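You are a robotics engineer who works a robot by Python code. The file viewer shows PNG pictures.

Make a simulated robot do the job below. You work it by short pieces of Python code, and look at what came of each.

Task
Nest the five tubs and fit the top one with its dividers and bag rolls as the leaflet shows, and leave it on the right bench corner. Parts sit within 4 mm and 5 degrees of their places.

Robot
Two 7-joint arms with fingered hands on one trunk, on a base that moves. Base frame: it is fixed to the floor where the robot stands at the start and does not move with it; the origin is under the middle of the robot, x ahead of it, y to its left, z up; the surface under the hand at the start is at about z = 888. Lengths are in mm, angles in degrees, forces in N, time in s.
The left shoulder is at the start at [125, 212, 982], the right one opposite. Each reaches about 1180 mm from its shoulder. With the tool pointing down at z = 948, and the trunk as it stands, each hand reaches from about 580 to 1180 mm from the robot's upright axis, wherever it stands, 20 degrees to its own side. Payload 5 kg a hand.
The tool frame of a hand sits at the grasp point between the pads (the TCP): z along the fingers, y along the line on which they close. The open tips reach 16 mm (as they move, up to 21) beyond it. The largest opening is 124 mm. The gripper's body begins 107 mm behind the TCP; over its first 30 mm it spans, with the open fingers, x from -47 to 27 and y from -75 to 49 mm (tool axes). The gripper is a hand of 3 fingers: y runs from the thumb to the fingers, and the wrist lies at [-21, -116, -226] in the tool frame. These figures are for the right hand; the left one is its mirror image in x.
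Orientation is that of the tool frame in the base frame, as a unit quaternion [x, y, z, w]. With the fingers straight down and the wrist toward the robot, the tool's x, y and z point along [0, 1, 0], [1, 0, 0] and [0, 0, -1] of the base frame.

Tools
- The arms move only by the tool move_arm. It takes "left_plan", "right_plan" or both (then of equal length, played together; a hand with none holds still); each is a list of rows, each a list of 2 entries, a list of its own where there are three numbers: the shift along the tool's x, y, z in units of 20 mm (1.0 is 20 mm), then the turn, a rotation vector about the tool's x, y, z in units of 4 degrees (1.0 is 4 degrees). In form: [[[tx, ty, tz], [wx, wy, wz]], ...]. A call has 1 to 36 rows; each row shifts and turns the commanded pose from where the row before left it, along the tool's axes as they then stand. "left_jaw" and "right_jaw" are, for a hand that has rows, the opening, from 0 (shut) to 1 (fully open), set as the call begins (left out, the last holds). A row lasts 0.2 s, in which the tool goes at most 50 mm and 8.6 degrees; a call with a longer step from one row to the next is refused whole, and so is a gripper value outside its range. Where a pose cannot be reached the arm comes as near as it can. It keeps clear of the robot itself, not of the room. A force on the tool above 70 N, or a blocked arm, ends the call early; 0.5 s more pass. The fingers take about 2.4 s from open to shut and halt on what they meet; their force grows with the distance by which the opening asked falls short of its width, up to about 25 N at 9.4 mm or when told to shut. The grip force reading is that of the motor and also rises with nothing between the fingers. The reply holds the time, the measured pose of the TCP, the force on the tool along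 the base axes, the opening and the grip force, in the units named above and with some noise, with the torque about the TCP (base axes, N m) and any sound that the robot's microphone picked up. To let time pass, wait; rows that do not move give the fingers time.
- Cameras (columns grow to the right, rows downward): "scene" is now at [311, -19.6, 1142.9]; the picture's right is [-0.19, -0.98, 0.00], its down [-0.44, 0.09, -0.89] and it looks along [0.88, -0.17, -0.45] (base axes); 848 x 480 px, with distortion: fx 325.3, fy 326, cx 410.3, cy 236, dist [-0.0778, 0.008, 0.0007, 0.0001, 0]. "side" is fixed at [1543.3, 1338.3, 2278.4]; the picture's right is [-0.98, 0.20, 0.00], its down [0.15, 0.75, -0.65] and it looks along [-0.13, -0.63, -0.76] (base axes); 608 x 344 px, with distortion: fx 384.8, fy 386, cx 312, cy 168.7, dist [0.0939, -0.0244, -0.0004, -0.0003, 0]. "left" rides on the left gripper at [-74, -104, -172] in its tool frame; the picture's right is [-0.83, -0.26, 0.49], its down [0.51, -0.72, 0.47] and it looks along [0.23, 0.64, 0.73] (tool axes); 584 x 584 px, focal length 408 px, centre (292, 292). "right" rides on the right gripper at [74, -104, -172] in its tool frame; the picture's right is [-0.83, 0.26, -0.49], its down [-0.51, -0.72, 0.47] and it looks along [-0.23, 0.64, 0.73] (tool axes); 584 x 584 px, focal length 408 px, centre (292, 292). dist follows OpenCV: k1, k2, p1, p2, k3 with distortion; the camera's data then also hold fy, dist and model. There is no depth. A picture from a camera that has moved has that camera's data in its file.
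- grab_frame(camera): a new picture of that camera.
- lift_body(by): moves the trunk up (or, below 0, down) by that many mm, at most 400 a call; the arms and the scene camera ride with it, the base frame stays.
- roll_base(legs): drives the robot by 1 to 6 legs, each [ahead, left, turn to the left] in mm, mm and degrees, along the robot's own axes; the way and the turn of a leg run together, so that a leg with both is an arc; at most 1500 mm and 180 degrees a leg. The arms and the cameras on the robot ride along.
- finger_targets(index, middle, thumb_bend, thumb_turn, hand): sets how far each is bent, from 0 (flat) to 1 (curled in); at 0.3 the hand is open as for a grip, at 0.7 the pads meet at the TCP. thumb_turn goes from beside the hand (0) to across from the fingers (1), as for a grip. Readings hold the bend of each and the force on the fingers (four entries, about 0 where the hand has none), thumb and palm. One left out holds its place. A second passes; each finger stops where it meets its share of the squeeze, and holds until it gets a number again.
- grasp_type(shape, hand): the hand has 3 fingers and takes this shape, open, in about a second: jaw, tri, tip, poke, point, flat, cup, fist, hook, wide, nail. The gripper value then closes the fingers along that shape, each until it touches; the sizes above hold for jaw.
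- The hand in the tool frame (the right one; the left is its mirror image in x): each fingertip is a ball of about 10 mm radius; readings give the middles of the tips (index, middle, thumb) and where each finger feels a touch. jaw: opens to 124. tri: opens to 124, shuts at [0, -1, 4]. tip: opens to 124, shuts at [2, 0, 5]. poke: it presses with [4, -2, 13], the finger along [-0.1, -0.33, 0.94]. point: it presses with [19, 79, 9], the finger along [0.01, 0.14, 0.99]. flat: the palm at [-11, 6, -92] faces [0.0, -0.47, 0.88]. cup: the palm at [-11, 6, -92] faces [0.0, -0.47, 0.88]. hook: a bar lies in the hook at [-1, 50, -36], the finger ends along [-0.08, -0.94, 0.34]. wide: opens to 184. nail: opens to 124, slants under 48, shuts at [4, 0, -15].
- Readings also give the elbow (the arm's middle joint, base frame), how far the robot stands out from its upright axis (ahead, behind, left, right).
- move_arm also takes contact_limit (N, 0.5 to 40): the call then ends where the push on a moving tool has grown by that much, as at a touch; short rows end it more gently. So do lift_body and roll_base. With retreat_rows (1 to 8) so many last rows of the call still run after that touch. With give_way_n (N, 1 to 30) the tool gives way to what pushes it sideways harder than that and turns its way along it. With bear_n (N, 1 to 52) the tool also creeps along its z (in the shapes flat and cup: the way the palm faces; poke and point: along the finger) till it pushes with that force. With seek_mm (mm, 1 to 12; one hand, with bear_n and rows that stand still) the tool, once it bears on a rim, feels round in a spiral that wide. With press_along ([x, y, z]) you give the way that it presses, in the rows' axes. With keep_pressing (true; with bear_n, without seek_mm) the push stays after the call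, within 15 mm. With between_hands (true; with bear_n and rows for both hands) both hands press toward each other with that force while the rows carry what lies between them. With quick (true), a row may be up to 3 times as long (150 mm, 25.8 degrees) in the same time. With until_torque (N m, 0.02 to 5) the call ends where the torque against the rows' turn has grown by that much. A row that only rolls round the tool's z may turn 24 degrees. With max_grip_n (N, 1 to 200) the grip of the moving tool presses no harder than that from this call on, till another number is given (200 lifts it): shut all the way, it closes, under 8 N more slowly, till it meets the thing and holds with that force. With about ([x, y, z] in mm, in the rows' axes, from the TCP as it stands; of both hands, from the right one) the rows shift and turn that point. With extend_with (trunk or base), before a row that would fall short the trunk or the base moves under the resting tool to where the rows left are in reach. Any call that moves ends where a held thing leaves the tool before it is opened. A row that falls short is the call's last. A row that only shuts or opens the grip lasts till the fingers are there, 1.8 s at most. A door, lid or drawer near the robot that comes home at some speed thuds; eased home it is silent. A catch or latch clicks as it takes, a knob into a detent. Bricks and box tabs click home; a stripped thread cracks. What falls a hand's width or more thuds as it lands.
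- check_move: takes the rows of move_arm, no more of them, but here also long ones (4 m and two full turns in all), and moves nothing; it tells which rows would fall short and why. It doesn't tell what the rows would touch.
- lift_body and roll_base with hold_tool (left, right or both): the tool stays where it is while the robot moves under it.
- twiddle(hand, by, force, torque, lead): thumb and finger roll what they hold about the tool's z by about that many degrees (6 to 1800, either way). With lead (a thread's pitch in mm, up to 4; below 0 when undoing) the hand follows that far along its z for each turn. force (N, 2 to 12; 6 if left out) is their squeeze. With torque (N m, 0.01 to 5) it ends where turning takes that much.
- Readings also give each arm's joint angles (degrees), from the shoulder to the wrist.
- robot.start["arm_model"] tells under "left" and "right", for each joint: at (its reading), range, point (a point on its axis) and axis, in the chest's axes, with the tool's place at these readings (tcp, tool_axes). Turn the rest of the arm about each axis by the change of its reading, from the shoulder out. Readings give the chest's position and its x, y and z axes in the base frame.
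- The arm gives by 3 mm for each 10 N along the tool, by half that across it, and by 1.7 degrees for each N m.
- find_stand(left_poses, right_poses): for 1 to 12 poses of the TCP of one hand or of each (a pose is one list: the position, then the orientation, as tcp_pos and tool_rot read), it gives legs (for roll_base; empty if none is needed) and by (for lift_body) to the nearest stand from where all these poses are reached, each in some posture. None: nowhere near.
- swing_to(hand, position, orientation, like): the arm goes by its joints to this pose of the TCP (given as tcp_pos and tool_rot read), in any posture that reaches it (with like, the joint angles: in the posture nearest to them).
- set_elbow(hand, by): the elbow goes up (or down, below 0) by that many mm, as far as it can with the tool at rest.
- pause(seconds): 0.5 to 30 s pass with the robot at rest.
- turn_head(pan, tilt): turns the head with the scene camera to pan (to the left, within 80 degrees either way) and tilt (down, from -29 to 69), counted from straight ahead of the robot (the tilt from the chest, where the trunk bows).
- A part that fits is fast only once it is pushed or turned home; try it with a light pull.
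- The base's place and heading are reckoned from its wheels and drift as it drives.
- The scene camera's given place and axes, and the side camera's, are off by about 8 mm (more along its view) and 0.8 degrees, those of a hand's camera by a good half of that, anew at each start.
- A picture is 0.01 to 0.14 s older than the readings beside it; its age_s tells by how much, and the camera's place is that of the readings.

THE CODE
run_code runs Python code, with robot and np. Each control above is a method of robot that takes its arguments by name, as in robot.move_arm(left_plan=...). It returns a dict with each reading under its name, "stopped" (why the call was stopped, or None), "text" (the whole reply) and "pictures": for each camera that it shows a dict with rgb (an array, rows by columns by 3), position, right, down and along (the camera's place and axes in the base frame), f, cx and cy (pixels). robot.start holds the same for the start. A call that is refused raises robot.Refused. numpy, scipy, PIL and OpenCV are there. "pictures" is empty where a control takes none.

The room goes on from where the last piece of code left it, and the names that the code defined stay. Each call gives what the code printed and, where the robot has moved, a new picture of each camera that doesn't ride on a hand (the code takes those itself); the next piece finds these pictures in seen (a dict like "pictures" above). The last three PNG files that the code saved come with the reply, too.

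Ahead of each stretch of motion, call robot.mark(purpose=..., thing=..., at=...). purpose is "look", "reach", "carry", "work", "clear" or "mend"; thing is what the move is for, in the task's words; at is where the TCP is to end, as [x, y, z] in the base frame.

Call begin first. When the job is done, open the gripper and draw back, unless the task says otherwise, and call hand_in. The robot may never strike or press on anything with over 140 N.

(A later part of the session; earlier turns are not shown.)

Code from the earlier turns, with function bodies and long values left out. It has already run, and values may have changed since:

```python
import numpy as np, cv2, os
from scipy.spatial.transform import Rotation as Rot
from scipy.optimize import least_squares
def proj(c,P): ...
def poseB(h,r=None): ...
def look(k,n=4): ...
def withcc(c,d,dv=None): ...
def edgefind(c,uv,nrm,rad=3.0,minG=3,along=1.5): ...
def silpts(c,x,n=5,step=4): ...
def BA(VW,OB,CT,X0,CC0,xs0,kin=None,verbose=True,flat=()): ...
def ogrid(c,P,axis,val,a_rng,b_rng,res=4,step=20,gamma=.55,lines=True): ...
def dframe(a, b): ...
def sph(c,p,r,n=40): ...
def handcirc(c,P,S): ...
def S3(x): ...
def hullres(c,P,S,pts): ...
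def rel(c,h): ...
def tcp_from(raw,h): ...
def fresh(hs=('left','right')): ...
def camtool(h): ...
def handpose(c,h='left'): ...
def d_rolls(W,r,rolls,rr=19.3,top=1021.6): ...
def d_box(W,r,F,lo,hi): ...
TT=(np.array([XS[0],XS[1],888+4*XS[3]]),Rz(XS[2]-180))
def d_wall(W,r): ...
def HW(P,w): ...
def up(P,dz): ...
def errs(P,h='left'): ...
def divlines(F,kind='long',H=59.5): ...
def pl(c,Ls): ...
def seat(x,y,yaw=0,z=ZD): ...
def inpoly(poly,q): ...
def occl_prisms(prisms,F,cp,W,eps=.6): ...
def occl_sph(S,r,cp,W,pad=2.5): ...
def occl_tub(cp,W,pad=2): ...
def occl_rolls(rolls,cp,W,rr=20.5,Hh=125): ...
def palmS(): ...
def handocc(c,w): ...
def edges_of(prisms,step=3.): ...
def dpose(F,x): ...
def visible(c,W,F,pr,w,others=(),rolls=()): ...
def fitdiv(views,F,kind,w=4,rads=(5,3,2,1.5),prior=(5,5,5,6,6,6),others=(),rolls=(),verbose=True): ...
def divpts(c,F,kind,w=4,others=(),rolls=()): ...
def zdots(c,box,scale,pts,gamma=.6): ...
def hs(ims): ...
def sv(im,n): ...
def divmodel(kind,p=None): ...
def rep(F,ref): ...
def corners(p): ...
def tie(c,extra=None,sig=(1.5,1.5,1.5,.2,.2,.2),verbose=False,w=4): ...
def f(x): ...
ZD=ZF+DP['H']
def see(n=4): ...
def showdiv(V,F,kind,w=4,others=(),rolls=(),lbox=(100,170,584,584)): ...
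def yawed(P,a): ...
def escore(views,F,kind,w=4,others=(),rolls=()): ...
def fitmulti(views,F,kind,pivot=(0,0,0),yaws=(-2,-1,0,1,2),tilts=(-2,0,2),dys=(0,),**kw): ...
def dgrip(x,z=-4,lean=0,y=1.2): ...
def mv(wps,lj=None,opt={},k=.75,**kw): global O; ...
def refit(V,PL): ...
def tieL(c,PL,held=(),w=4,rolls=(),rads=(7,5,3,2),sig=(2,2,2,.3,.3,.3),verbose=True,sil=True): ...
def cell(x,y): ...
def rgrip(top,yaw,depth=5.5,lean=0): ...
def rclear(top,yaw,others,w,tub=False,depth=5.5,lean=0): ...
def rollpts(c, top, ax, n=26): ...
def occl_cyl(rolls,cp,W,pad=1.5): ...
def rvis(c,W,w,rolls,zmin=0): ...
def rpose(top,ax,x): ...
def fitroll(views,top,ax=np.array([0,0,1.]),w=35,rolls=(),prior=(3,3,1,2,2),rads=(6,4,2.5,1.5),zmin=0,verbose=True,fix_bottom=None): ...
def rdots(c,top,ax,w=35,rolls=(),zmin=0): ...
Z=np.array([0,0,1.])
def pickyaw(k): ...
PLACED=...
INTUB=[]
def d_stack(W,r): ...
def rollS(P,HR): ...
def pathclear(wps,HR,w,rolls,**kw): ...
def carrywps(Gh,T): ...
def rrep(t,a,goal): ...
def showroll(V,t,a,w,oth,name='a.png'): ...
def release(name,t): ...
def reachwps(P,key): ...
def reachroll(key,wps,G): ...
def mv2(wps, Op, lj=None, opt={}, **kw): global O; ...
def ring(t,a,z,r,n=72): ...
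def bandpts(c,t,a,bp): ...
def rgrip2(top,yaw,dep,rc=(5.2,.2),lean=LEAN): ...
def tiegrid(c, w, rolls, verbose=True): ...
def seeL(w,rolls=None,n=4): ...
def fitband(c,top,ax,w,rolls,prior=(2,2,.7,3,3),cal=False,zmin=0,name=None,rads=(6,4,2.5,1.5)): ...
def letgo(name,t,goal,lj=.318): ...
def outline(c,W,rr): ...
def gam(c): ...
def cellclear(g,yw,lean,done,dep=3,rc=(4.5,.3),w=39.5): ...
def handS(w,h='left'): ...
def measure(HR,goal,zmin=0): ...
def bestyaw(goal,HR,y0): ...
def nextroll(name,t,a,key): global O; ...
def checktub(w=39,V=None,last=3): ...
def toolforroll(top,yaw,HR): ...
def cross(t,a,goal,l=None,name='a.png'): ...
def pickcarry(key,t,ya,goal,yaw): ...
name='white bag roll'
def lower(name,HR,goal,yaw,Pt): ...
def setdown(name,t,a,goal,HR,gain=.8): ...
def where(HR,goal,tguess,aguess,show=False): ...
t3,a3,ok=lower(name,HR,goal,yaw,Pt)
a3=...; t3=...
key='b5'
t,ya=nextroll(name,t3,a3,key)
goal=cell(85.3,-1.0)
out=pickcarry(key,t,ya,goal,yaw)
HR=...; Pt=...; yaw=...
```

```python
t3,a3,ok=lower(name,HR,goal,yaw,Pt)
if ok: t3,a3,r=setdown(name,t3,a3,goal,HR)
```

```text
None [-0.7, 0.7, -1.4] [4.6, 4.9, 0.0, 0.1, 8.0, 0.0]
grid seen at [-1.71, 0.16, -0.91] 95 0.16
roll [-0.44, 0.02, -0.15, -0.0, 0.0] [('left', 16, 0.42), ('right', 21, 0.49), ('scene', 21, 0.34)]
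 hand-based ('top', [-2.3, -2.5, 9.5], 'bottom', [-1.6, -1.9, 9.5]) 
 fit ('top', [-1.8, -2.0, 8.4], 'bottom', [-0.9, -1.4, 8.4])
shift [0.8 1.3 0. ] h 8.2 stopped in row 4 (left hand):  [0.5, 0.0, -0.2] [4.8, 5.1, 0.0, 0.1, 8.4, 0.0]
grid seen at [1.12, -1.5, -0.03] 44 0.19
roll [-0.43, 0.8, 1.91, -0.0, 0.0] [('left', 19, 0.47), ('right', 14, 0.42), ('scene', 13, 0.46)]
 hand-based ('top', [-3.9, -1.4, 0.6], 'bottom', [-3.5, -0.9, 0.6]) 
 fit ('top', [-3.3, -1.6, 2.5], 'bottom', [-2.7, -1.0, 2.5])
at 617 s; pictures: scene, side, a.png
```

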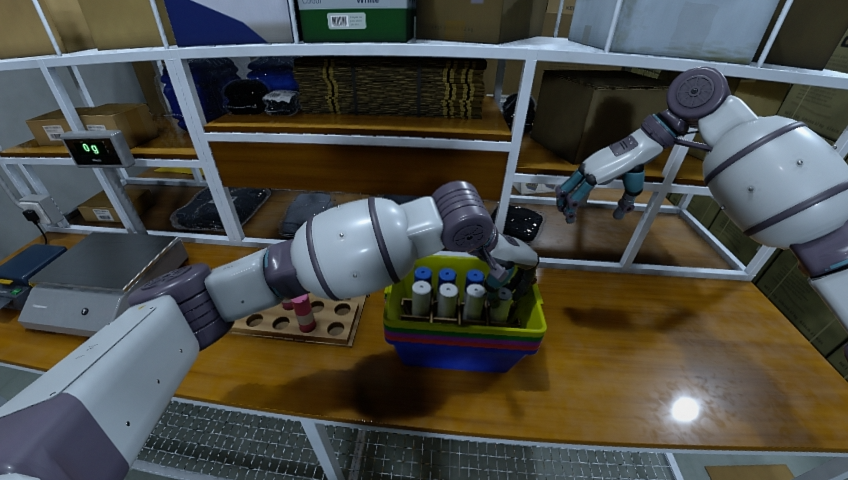

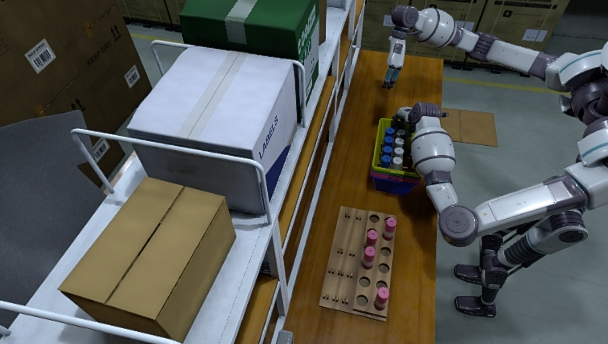

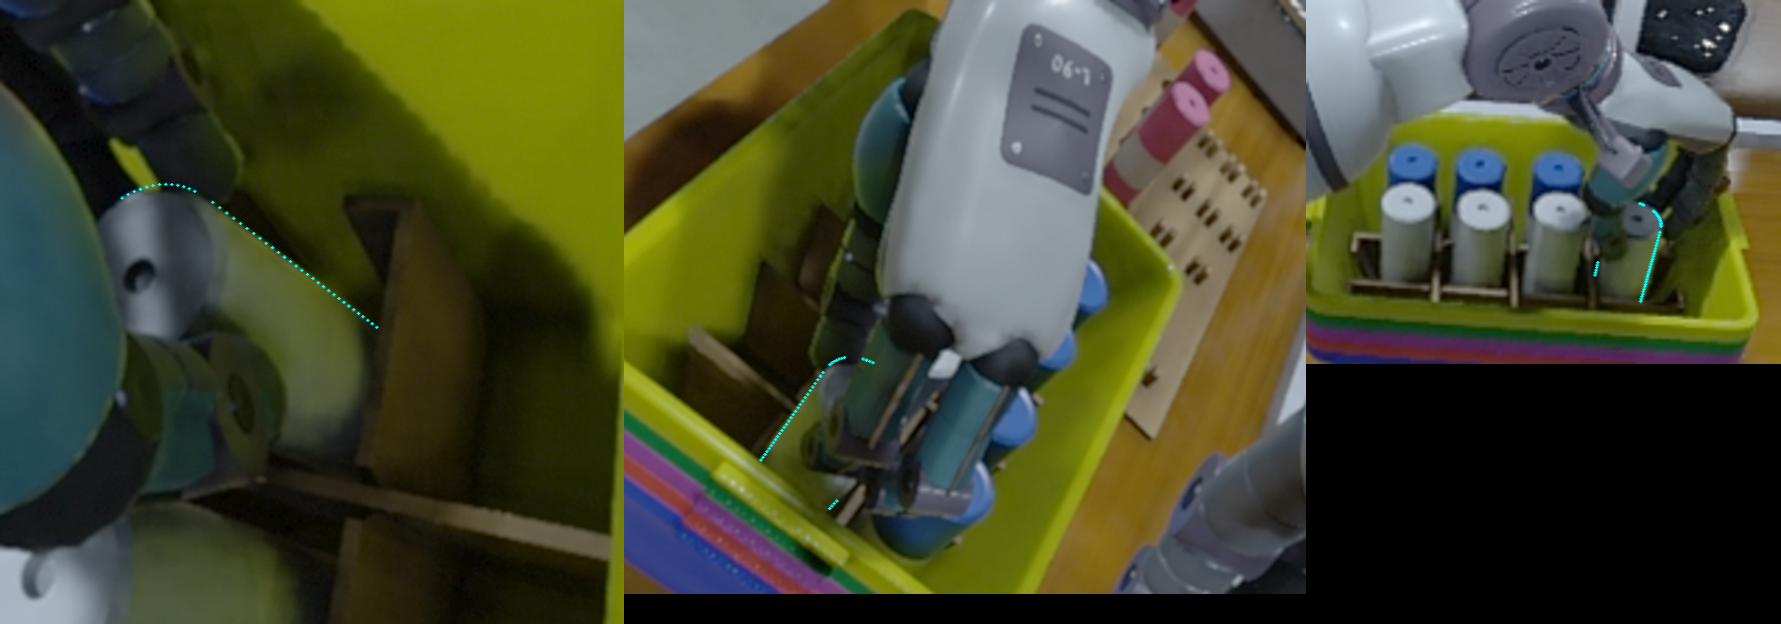

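```python
def bright(c,g=.55):
    c2=dict(c); c2.pop('_f',None); c2['rgb']=np.clip((c['rgb']/255.)**g*290,0,255); return c2
l=bright(look('left',12)); print(l['rgb'].dtype)
def tiegrid(c,w,rolls,verbose=True,x0=np.zeros(3),rads=(3.5,2.5,1.5)):
    x=np.array(x0,float); E=[]
    for kind,F in PLACED:
        pr=divmodel(kind); Pm,Tm=edges_of(pr,2.); W=Pm@F[1].T+F[0]; T_=Tm@F[1].T
        k=(W[:,2]>ZD-1)&(np.abs(T_[:,2])<.1); W,T_=W[k],T_[k]
        k=visible(c,W,F,pr,w,[(k2,F2) for k2,F2 in PLACED if F2 is not F],rolls); E.append((W[k],T_[k]))
    W=np.concatenate([e[0] for e in E]); T_=np.concatenate([e[1] for e in E])
    for rad in rads:
        uv=proj(c,W+x); t=proj(c,W+x+T_)-uv; t/=np.linalg.norm(t,axis=1)[:,None]; nr=np.c_[t[:,1],-t[:,0]]
        e,ok,g=edgefind(c,uv,nr,rad,minG=4)
        f=lambda x:np.r_[((proj(c,W[ok]+x)-e[ok])*nr[ok]).sum(1)*np.minimum(1,g[ok]/15),x/[2,2,.15]]
        x=least_squares(f,x,loss='cauchy',f_scale=.6).x
    if verbose: print('grid seen at',(x@TT[1]).round(2).tolist(),int(ok.sum()),'of',len(ok),round(float(np.median(np.abs(f(x)))),2))
    return x
gx=tiegrid(l,30,INTUB+[t3]); l['position']=np.array(l['position'])-gx
fresh(('left',)); P=poseB('left'); Pt=(P[0]-gx,P[1]); t0,a0=Pt[0]+Pt[1]@HR[0],Pt[1]@HR[1]; print(rrep(t0,a0,goal))
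dv=np.concatenate([divpts(l,F,k,30,rolls=INTUB+[t3]) for k,F in PLACED]+[rdots(l,t0,a0,30,INTUB,ZD)]+[rdots(l,t_,Z,30,[t0],ZD) for t_ in INTUB[-1:]])
s_=bright(tie(look('scene',12))); 
u8=lambda c:dict(c,rgb=c['rgb'].astype(np.uint8))
sv(hs([zdots(u8(l),(230,290,530,584),3,dv),zdots(u8(s_),(455,265,545,340),11,rdots(s_,t0,a0,30,INTUB,ZD))]),'a.png')
```

```text
float64
grid seen at [1.26, -1.07, -1.25] 183 of 244 0.2
('top', [-4.1, -1.8, 1.8], 'bottom', [-3.6, -1.4, 1.8])
at 617 s; pictures: a.png
```

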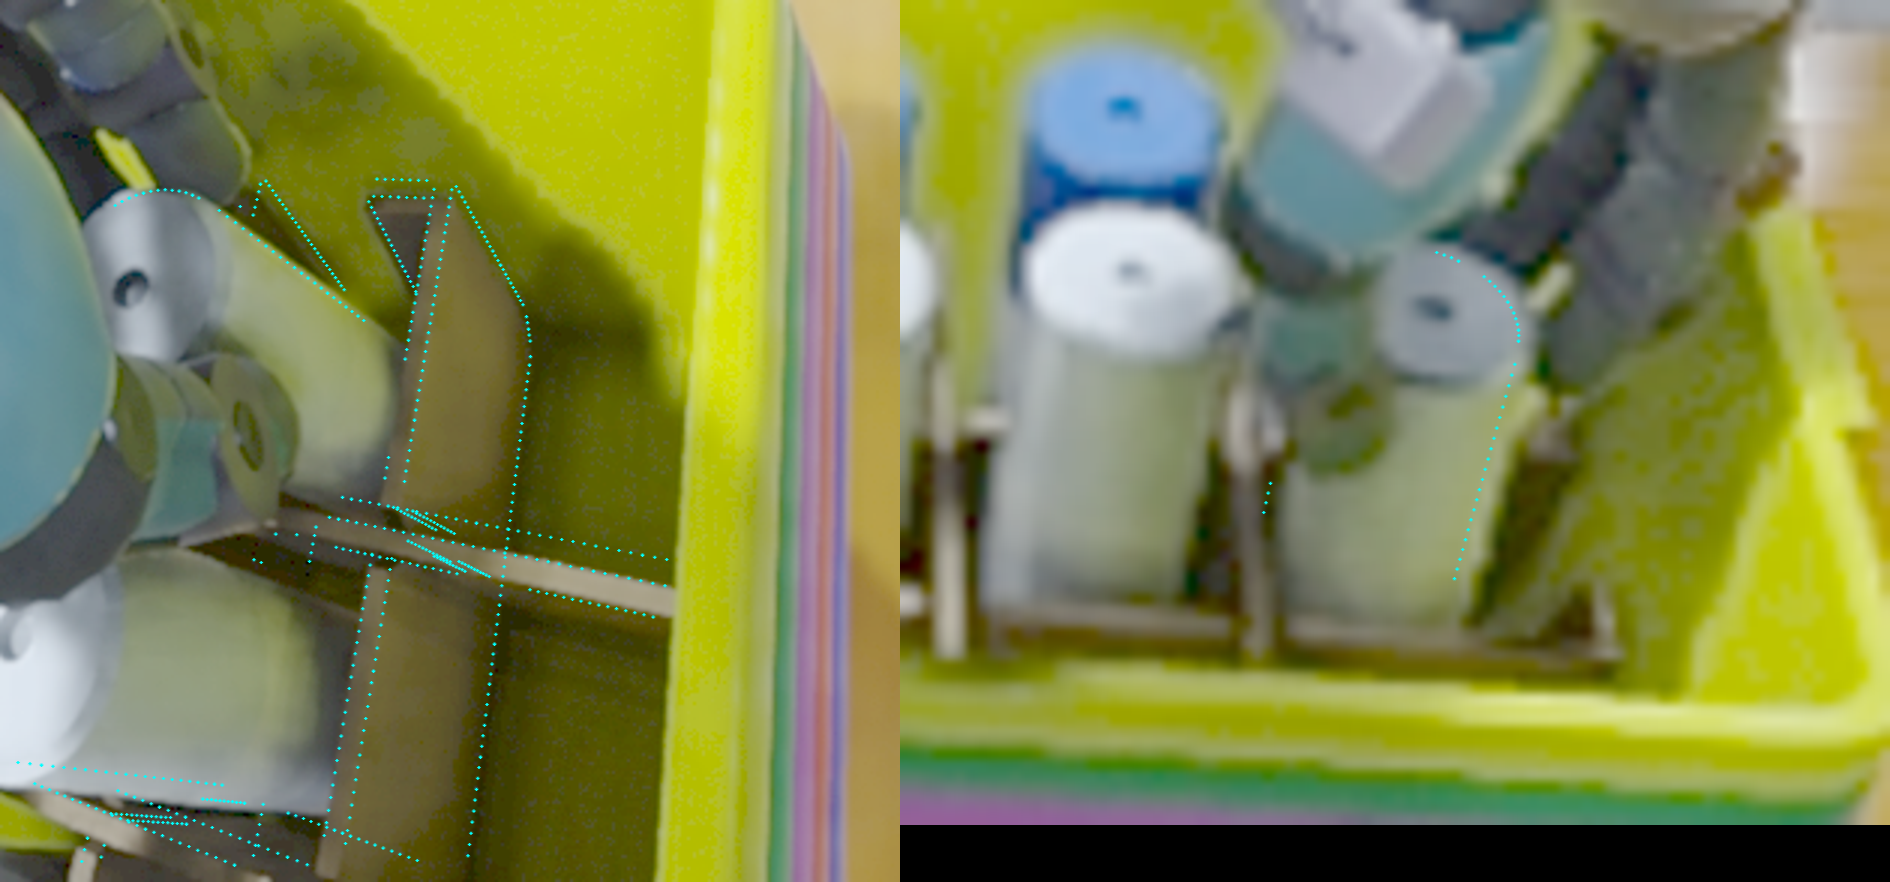

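```python
def tiegrid(c,w,rolls,verbose=True):
    E=[]
    for kind,F in PLACED:
        pr=divmodel(kind); Pm,Tm=edges_of(pr,2.5); W=Pm@F[1].T+F[0]; T_=Tm@F[1].T
        k=(W[:,2]>ZD-1)&(np.abs(T_[:,2])<.1); W,T_=W[k],T_[k]
        k=visible(c,W,F,pr,w,[(k2,F2) for k2,F2 in PLACED if F2 is not F],rolls); E.append((W[k],T_[k]))
    W=np.concatenate([e[0] for e in E]); T_=np.concatenate([e[1] for e in E]); cb=bright(c); res=[]
    for sx in(-2.5,0,2.5):
      for sy in(-2,0,2):
        x=TT[1]@np.array([sx,sy,0.])
        for rad in (2.5,2,1.5):
            uv=proj(c,W+x); t=proj(c,W+x+T_)-uv; t/=np.linalg.norm(t,axis=1)[:,None]; nr=np.c_[t[:,1],-t[:,0]]
            e,ok,g=edgefind(cb,uv,nr,rad,minG=4)
            f=lambda x:np.r_[((proj(c,W[ok]+x)-e[ok])*nr[ok]).sum(1)*np.minimum(1,g[ok]/15),x/[3,3,.15]]
            x=least_squares(f,x,loss='cauchy',f_scale=.6).x
        r_=((proj(c,W[ok]+x)-e[ok])*nr[ok]).sum(1); res.append((float((np.minimum(1,g[ok]/15)*np.exp(-r_**2/1.)).sum()),x,int(ok.sum())))
    sc,x,n=max(res,key=lambda r:r[0])
    if verbose: print('grid seen at',(x@TT[1]).round(2).tolist(),n,'of',len(W),'score',round(sc),'others',sorted({round(r[0]) for r in res})[::-1][:4])
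    return x
l,Pt=seeL(30,INTUB+[t3],8); t0,a0=Pt[0]+Pt[1]@HR[0],Pt[1]@HR[1]; print(rrep(t0,a0,goal))
dv=np.concatenate([divpts(l,F,k,30,rolls=INTUB+[t3]) for k,F in PLACED]+[rdots(l,t0,a0,30,INTUB,ZD)]+[rdots(l,t_,Z,30,[t0],ZD) for t_ in INTUB[-1:]])
sv(hs([zdots(gam(l),(230,290,530,584),3,dv),zdots(u8(s_),(455,265,545,340),11,rdots(s_,t0,a0,30,INTUB,ZD))]),'a.png')
```

```text
grid seen at [-2.98, -1.63, -0.04] 177 of 195 score 122 others [122, 109, 96, 95]
('top', [0.2, -1.3, 0.6], 'bottom', [0.6, -0.8, 0.6])
at 617 s; pictures: a.png
```

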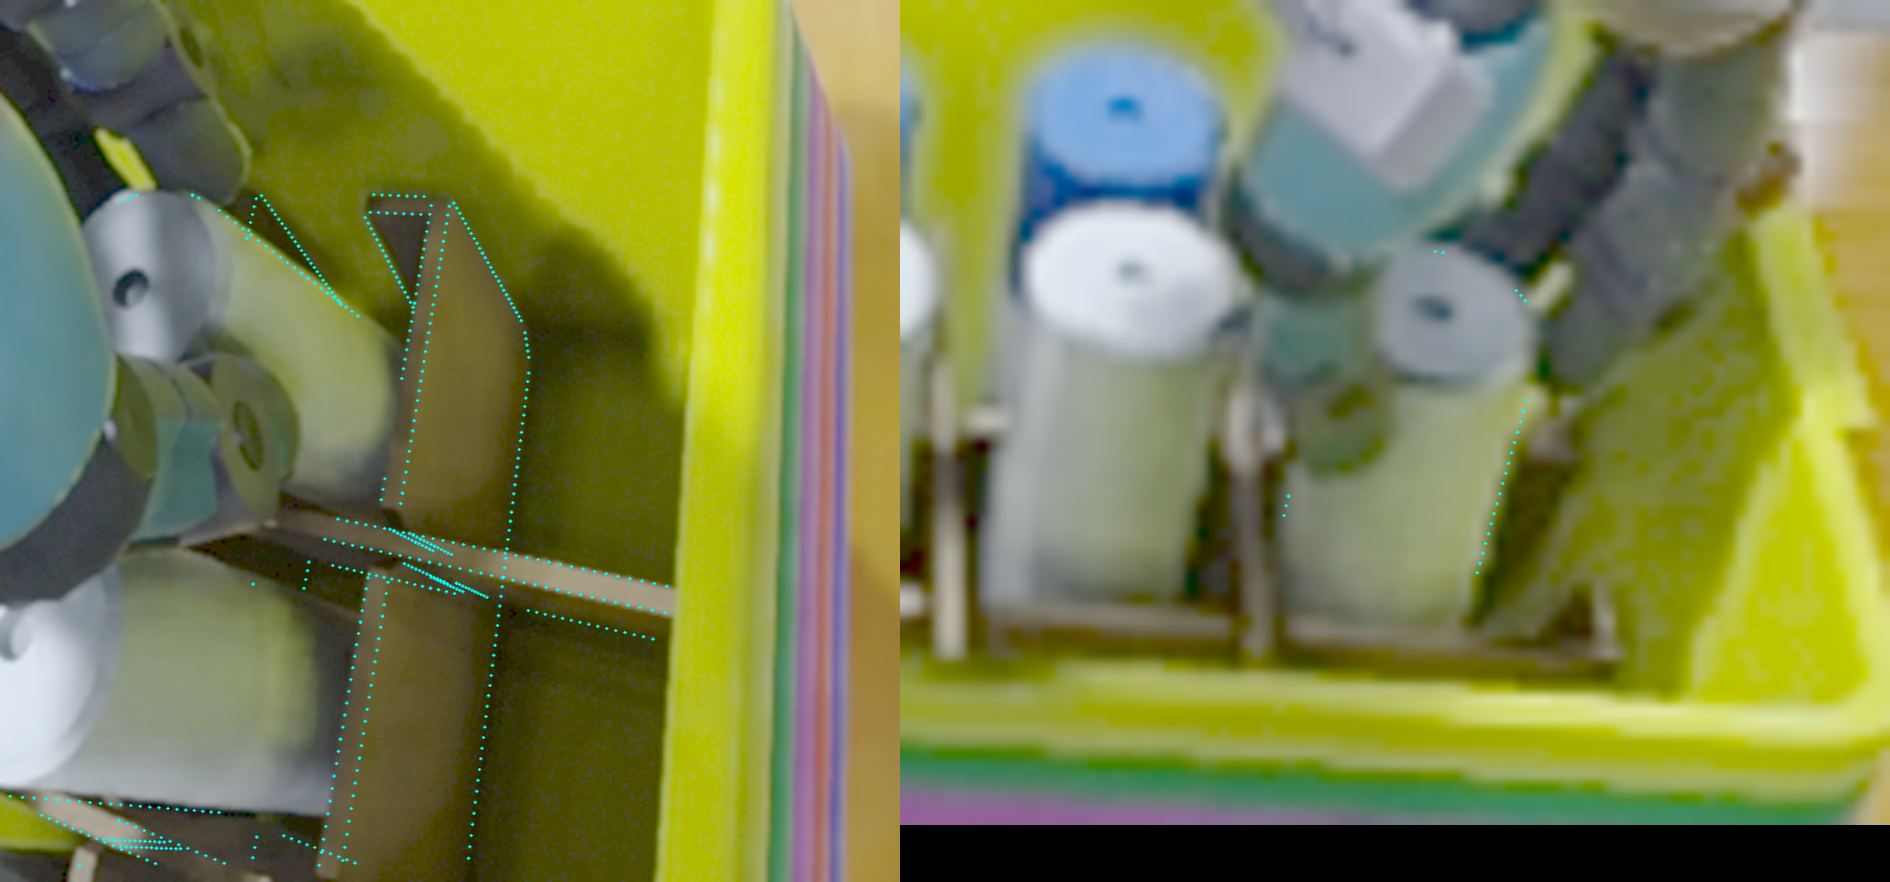

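```python
key='f1'; TILT=np.zeros(3); t,ya=nextroll(name,t0,a0,key)
```

```text
open 40.1 [0.0, 0.1, 0.0, 0.0, 0.0, 0.1] None
stop: None | t 621.9 | err [-0.6, 1.0, -1.9] [-0.39, -0.4, 0.13] | F [0.5, 0.3, 0.0] w 40.6 ff [0.0, 0.0, 0.0, 0.0, 0.1, 0.0] {}
roll [-1.3, -0.21, 0.0, -0.04, 0.04] [('left', 44, 0.18)]
shift [-1.3 -0.2  0. ] (-60.0, 8.0)
in tub [(5, [-28.9, -0.0]), (6, [28.6, 2.8]), (7, [84.8, -2.5])]
at 622 s; pictures: scene, side, a.png
```

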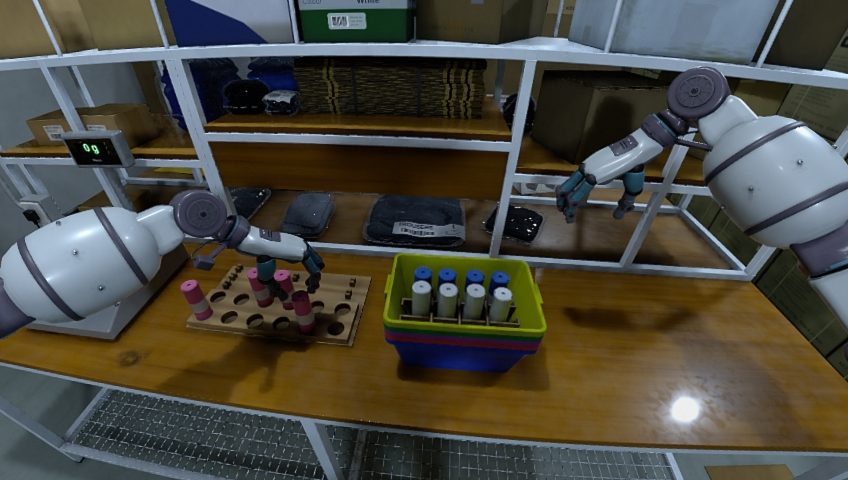

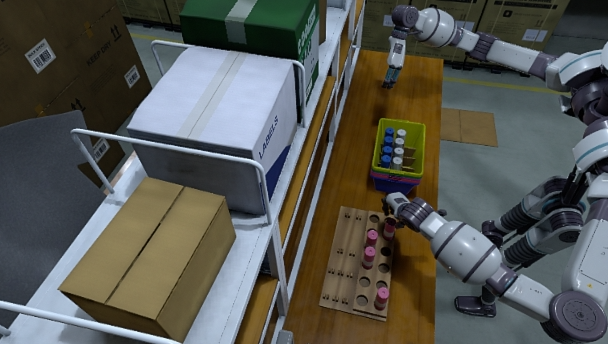

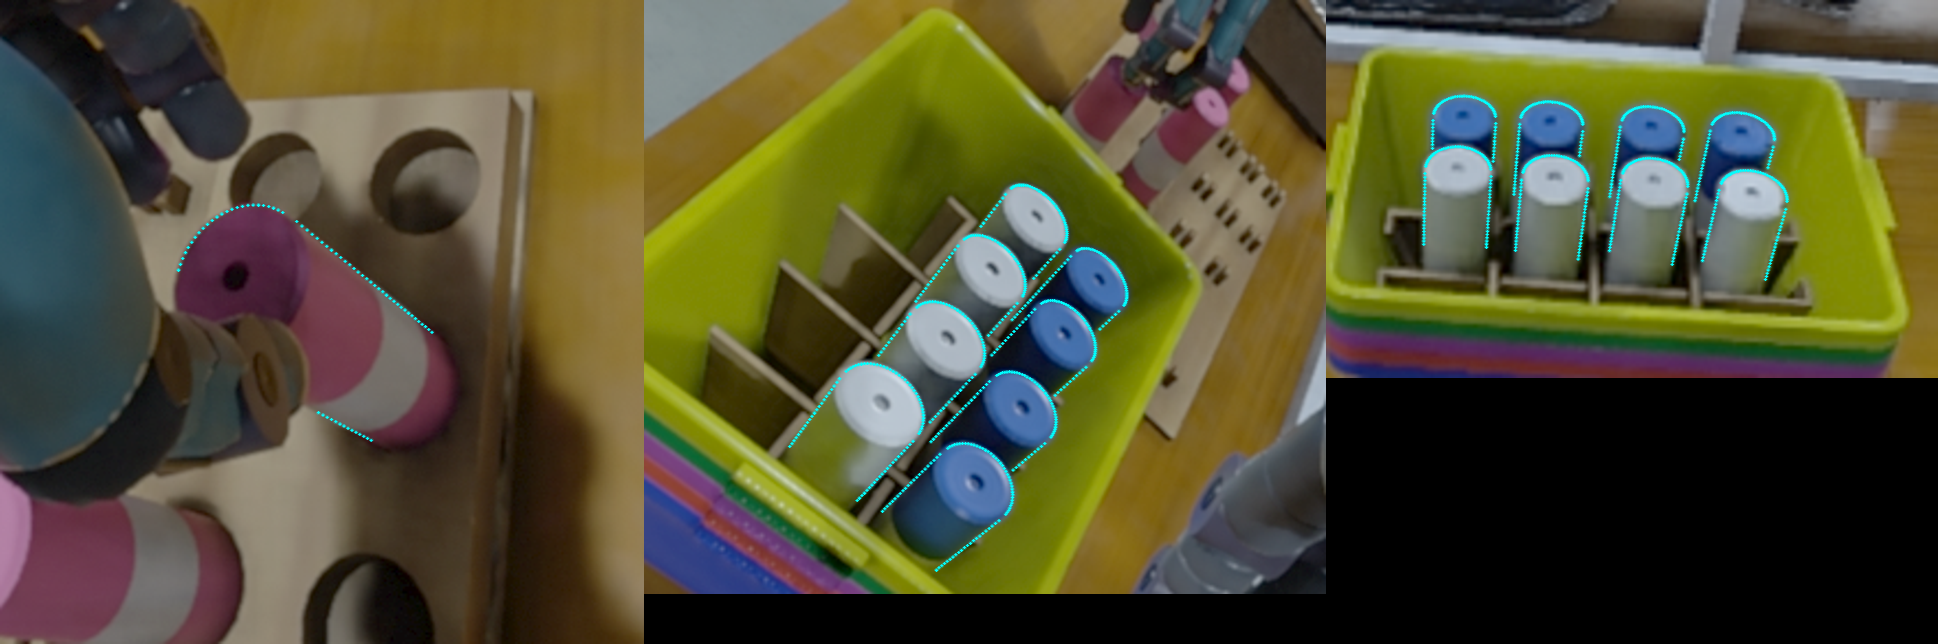

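```python
V=(tie(look('right',10),verbose=True),tie(look('scene',10),verbose=True))
NEW=[]
for kind,F in PLACED:
    F2=fitdiv(V,F,kind,w=39,rads=(4,3,2,1.5),prior=(3,3,1,1,1,1),others=[(k2,Fo) for k2,Fo in PLACED if Fo is not F],rolls=INTUB)
    print(kind,'was',((F[0]-TT[0])@TT[1]).round(1),'now',((F2[0]-TT[0])@TT[1]).round(1),np.degrees(Rot.from_matrix(F2[1]@F[1].T).as_rotvec()).round(1)); NEW.append((kind,F2))
dv=lambda c,PL:np.concatenate([divpts(c,F,k,39,others=[(k2,Fo) for k2,Fo in PL if Fo is not F],rolls=INTUB) for k,F in PL])
sv(hs([zdots(gam(V[0]),(90,70,260,250),5,dv(V[0],PLACED)),zdots(gam(V[1]),(395,280,535,335),7.5,dv(V[1],PLACED))]),'a.png')
```

```text
tie right [-0.23, 0.1, -2.46, -0.07, 0.14, -0.1] [0.2 0.8]
tie scene [-0.11, -0.04, -0.74, 0.02, -0.01, 0.0] [0.1 0.7]
fit [-0.72, 1.39, -0.99, 0.0, -0.09, -0.21] [('right', 47, 0.18), ('scene', 79, 0.18)]
long was [ 1.1 23.7 61.6] now [ 0.4 25.1 60.6] [-0.1 -0.  -0.2]
fit [-1.27, -0.15, 0.13, 0.03, -0.11, -0.3] [('right', 128, 0.19), ('scene', 147, 0.15)]
long was [  1.1 -24.3  61.6] now [ -0.2 -24.4  61.7] [-0.1 -0.  -0.3]
fit [0.08, -1.82, 0.11, -0.06, 0.01, 0.03] [('right', 70, 0.24), ('scene', 41, 0.16)]
cross was [-58.9  -0.3  61.6] now [-60.7  -0.4  61.7] [ 0.1 -0.   0. ]
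fit [-0.29, -1.48, 0.17, 0.0, -0.33, 0.06] [('right', 73, 0.25), ('scene', 49, 0.15)]
cross was [ 1.1 -0.3 61.6] now [-0.4 -0.  61.7] [-0.   0.3  0.1]
fit [0.03, -1.41, 0.52, -0.02, -0.09, -0.21] [('right', 57, 0.24), ('scene', 37, 0.1)]
cross was [61.1 -0.3 61.6] now [59.7 -0.3 62.1] [ 0.   0.1 -0.2]
at 622 s; pictures: a.png
```

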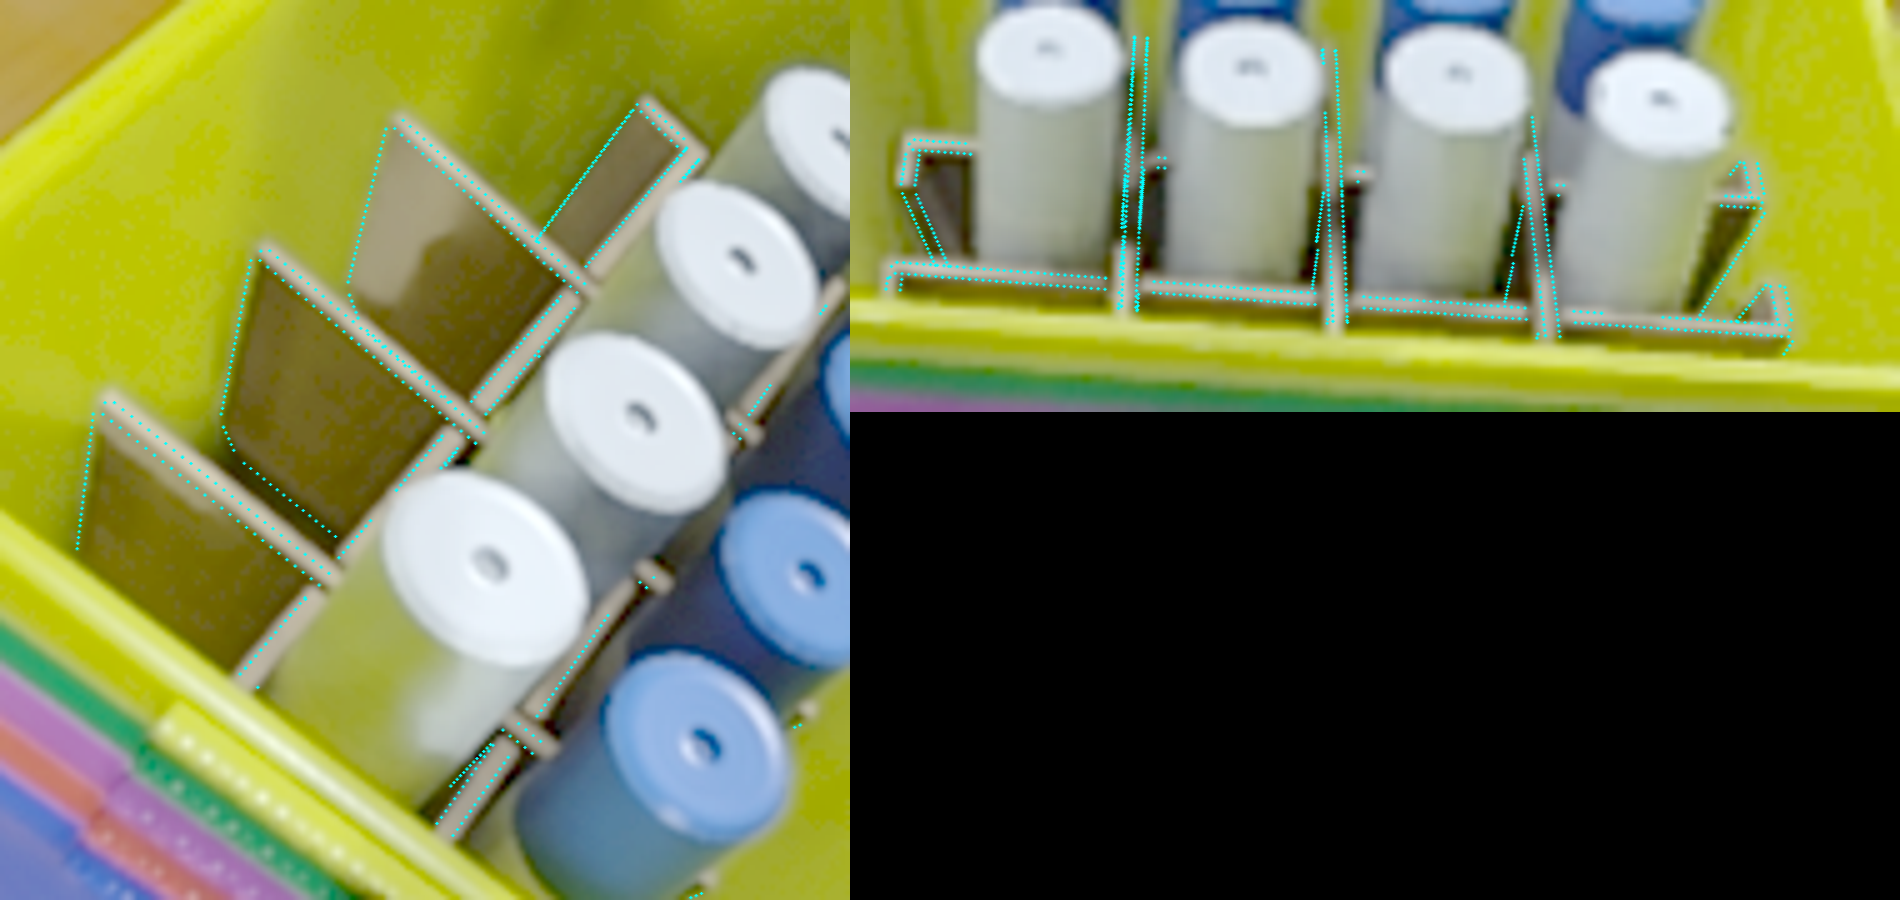

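```python
PLACED=[(k,(F[0]+TT[1]@np.array([-1.5,0.05,0]),F[1])) for k,F in PLACED]
name='pink bag roll'; goal=cell(-85.3,-48.4); yaw=-81
out=pickcarry(key,t,ya,goal,yaw)
if out and out[3]: HR,t2,a2,V,Pt=measure(out[0],goal,ZD); yaw=bestyaw(goal,HR,yaw)
```

```text
stop: None | t 623.4 | err [1.4, -1.6, -0.5] [0.05, 0.13, 0.18] | F [-0.3, 0.0, 0.1] w 47.2 ff [0.0, 0.1, 0.0, 0.1, 0.0, 0.0] {}
grip 31.5 [1.1, 1.0, 0.1, 0.0, 1.9, 0.0] [[-3.5, 12.3, 5.1], [13.4, 17.9, 3.2], [4.0, -20.5, 3.9]]
clear (15, (16.0, [692.0, 881.0, 1135.0]), (11.2, [692.0, 884.0, 1184.0]))
stop: None | t 628.6 | err [0.4, -1.5, -0.8] [-0.18, 0.11, 0.02] | F [-0.6, 0.1, -0.7] w 27.3 ff [4.5, 3.7, 0.0, 0.0, 7.3, 0.1] {}
grid seen at [0.16, 0.14, -1.64] 275 of 303 score 204 others [204, 203, 198, 197]
roll [3.1, -0.93, -1.64, 1.19, 2.38] [('left', 53, 0.51), ('right', 42, 0.38), ('scene', 54, 0.25)]
('top', [2.4, 3.3, 68.2], 'bottom', [0.1, -2.0, 68.3])
HR [ 9.5  0.6 -2.2] [3.  2.8]
yaw (-81.0, 8.4, 8.2)
at 629 s; pictures: scene, side, a.png
```

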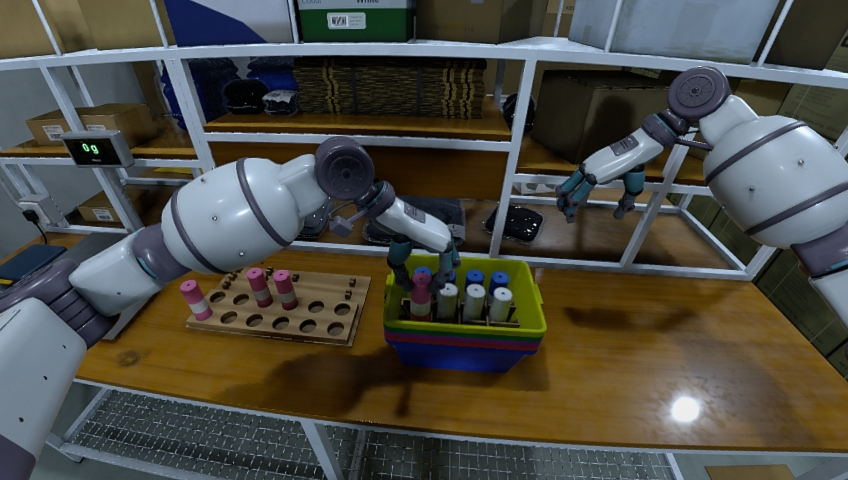

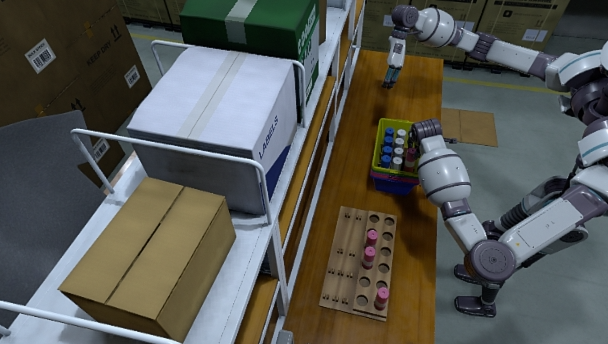

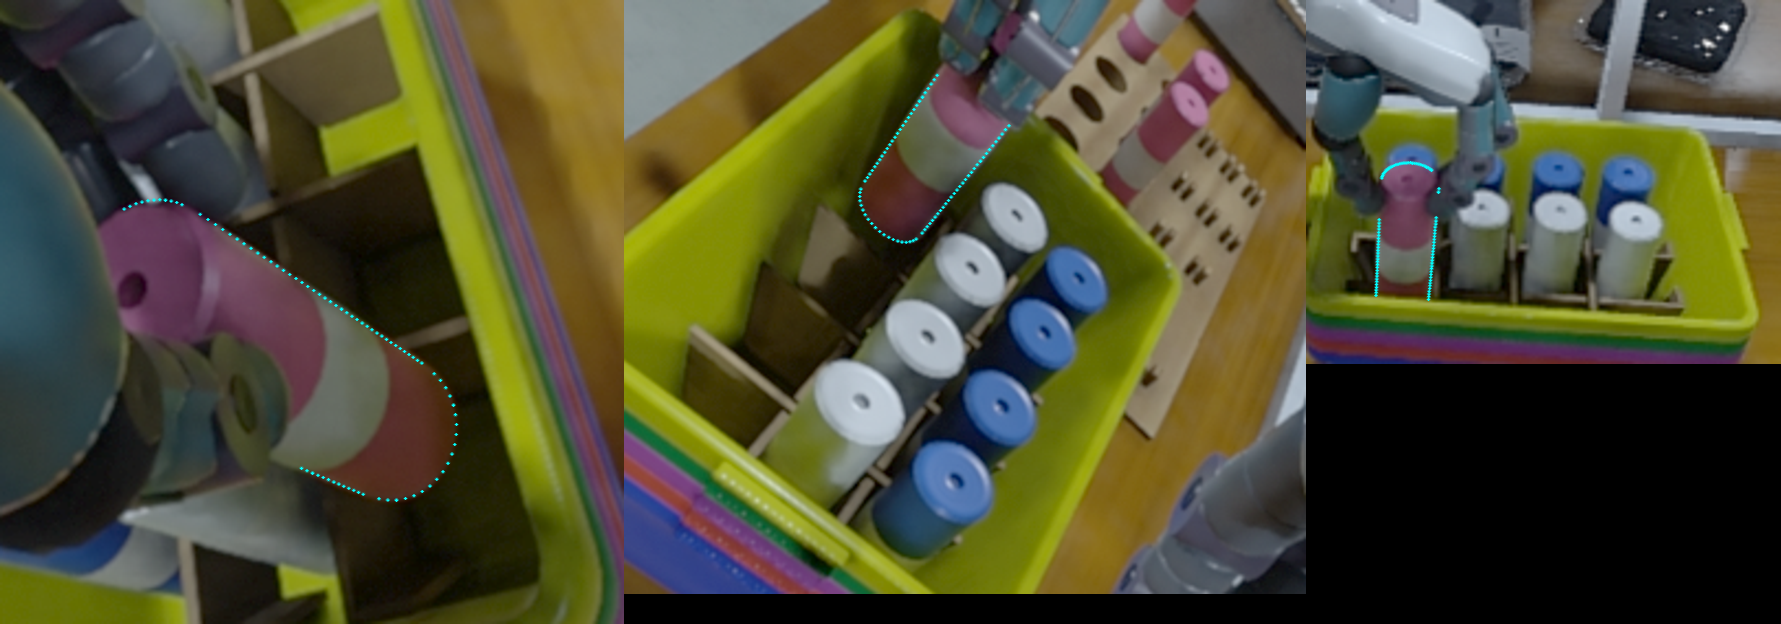

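```python
t3,a3,ok=lower(name,HR,goal,yaw,Pt)
if ok: t3,a3,r=setdown(name,t3,a3,goal,HR)
```

```text
None [0.1, 0.2, -0.2] [4.0, 4.2, 0.1, 0.0, 7.6, 0.0]
grid seen at [-0.9, 1.4, 0.0] 141 of 145 score 106 others [106, 105, 79, 59]
roll [0.94, 1.33, -2.03, -0.0, 0.0] [('left', 19, 0.43), ('right', 15, 0.37), ('scene', 26, 0.21)]
 hand-based ('top', [-2.6, -1.4, 6.7], 'bottom', [-3.2, -0.9, 6.7]) 
 fit ('top', [-2.6, 0.3, 5.1], 'bottom', [-2.9, 0.5, 5.1])
shift [2.3 0.1 0. ] h 5.1 stopped in row 3 (left hand):  [-0.4, -0.1, 1.5] [4.0, 4.7, 0.0, 0.0, 7.9, 0.2]
grid seen at [-1.47, -0.12, -0.0] 128 of 135 score 95 others [95, 94, 75]
roll [0.91, 0.04, -0.96, -0.0, 0.0] [('left', 16, 0.28), ('right', 10, 0.44), ('scene', 21, 0.23)]
 hand-based ('top', [0.7, -0.8, 0.5], 'bottom', [-0.0, -0.3, 0.5]) 
 fit ('top', [0.2, 0.4, -0.4], 'bottom', [-0.3, 0.7, -0.4])
at 633 s; pictures: scene, side, a.png
```

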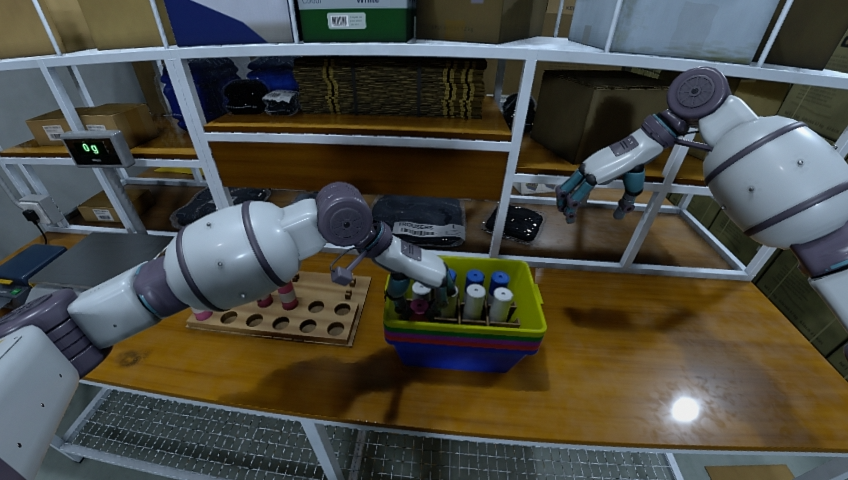

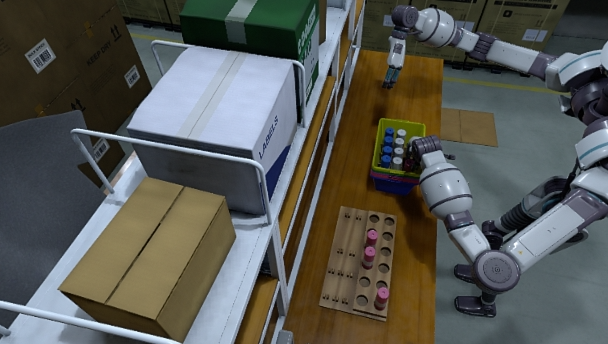

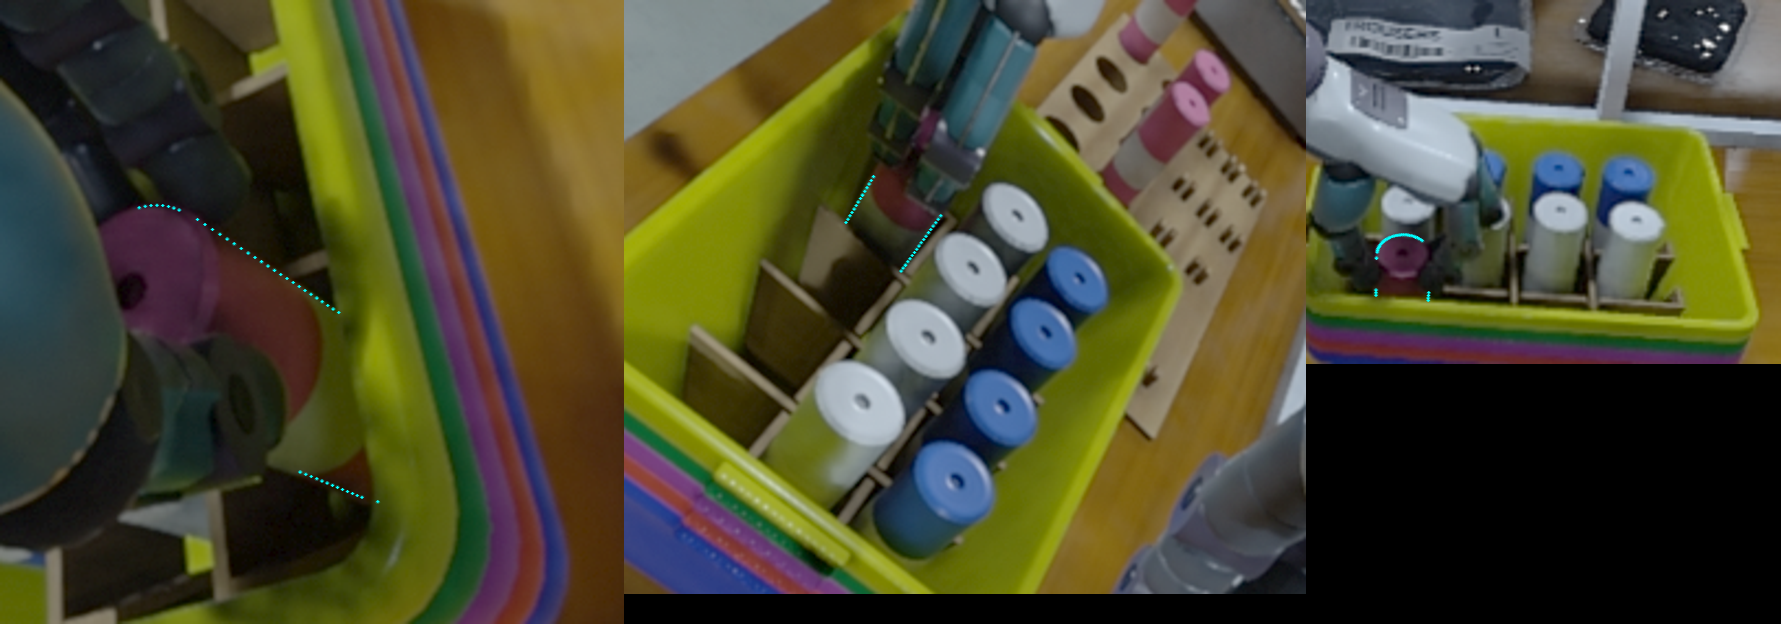

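```python
key='b2'; t,ya=nextroll(name,t3,a3,key)
```

```text
open 38.2 [0.0, 0.1, 0.0, 0.0, 0.1, 0.0] None
stop: None | t 637.5 | err [0.9, -1.1, -0.9] [-0.25, 0.26, -0.29] | F [0.5, 0.6, 0.0] w 38.6 ff [0.0, 0.1, 0.1, 0.1, 0.0, 0.0] {}
roll [-2.0, 0.95, 0.0, -0.0, 0.03] [('left', 45, 0.19)]
shift [-2.  1.  0.] (-60.0, 8.0)
in tub [(6, [28.7, 2.8]), (7, [84.5, -2.5]), (8, [-85.7, -46.6])]
at 637 s; pictures: scene, side, a.png
```

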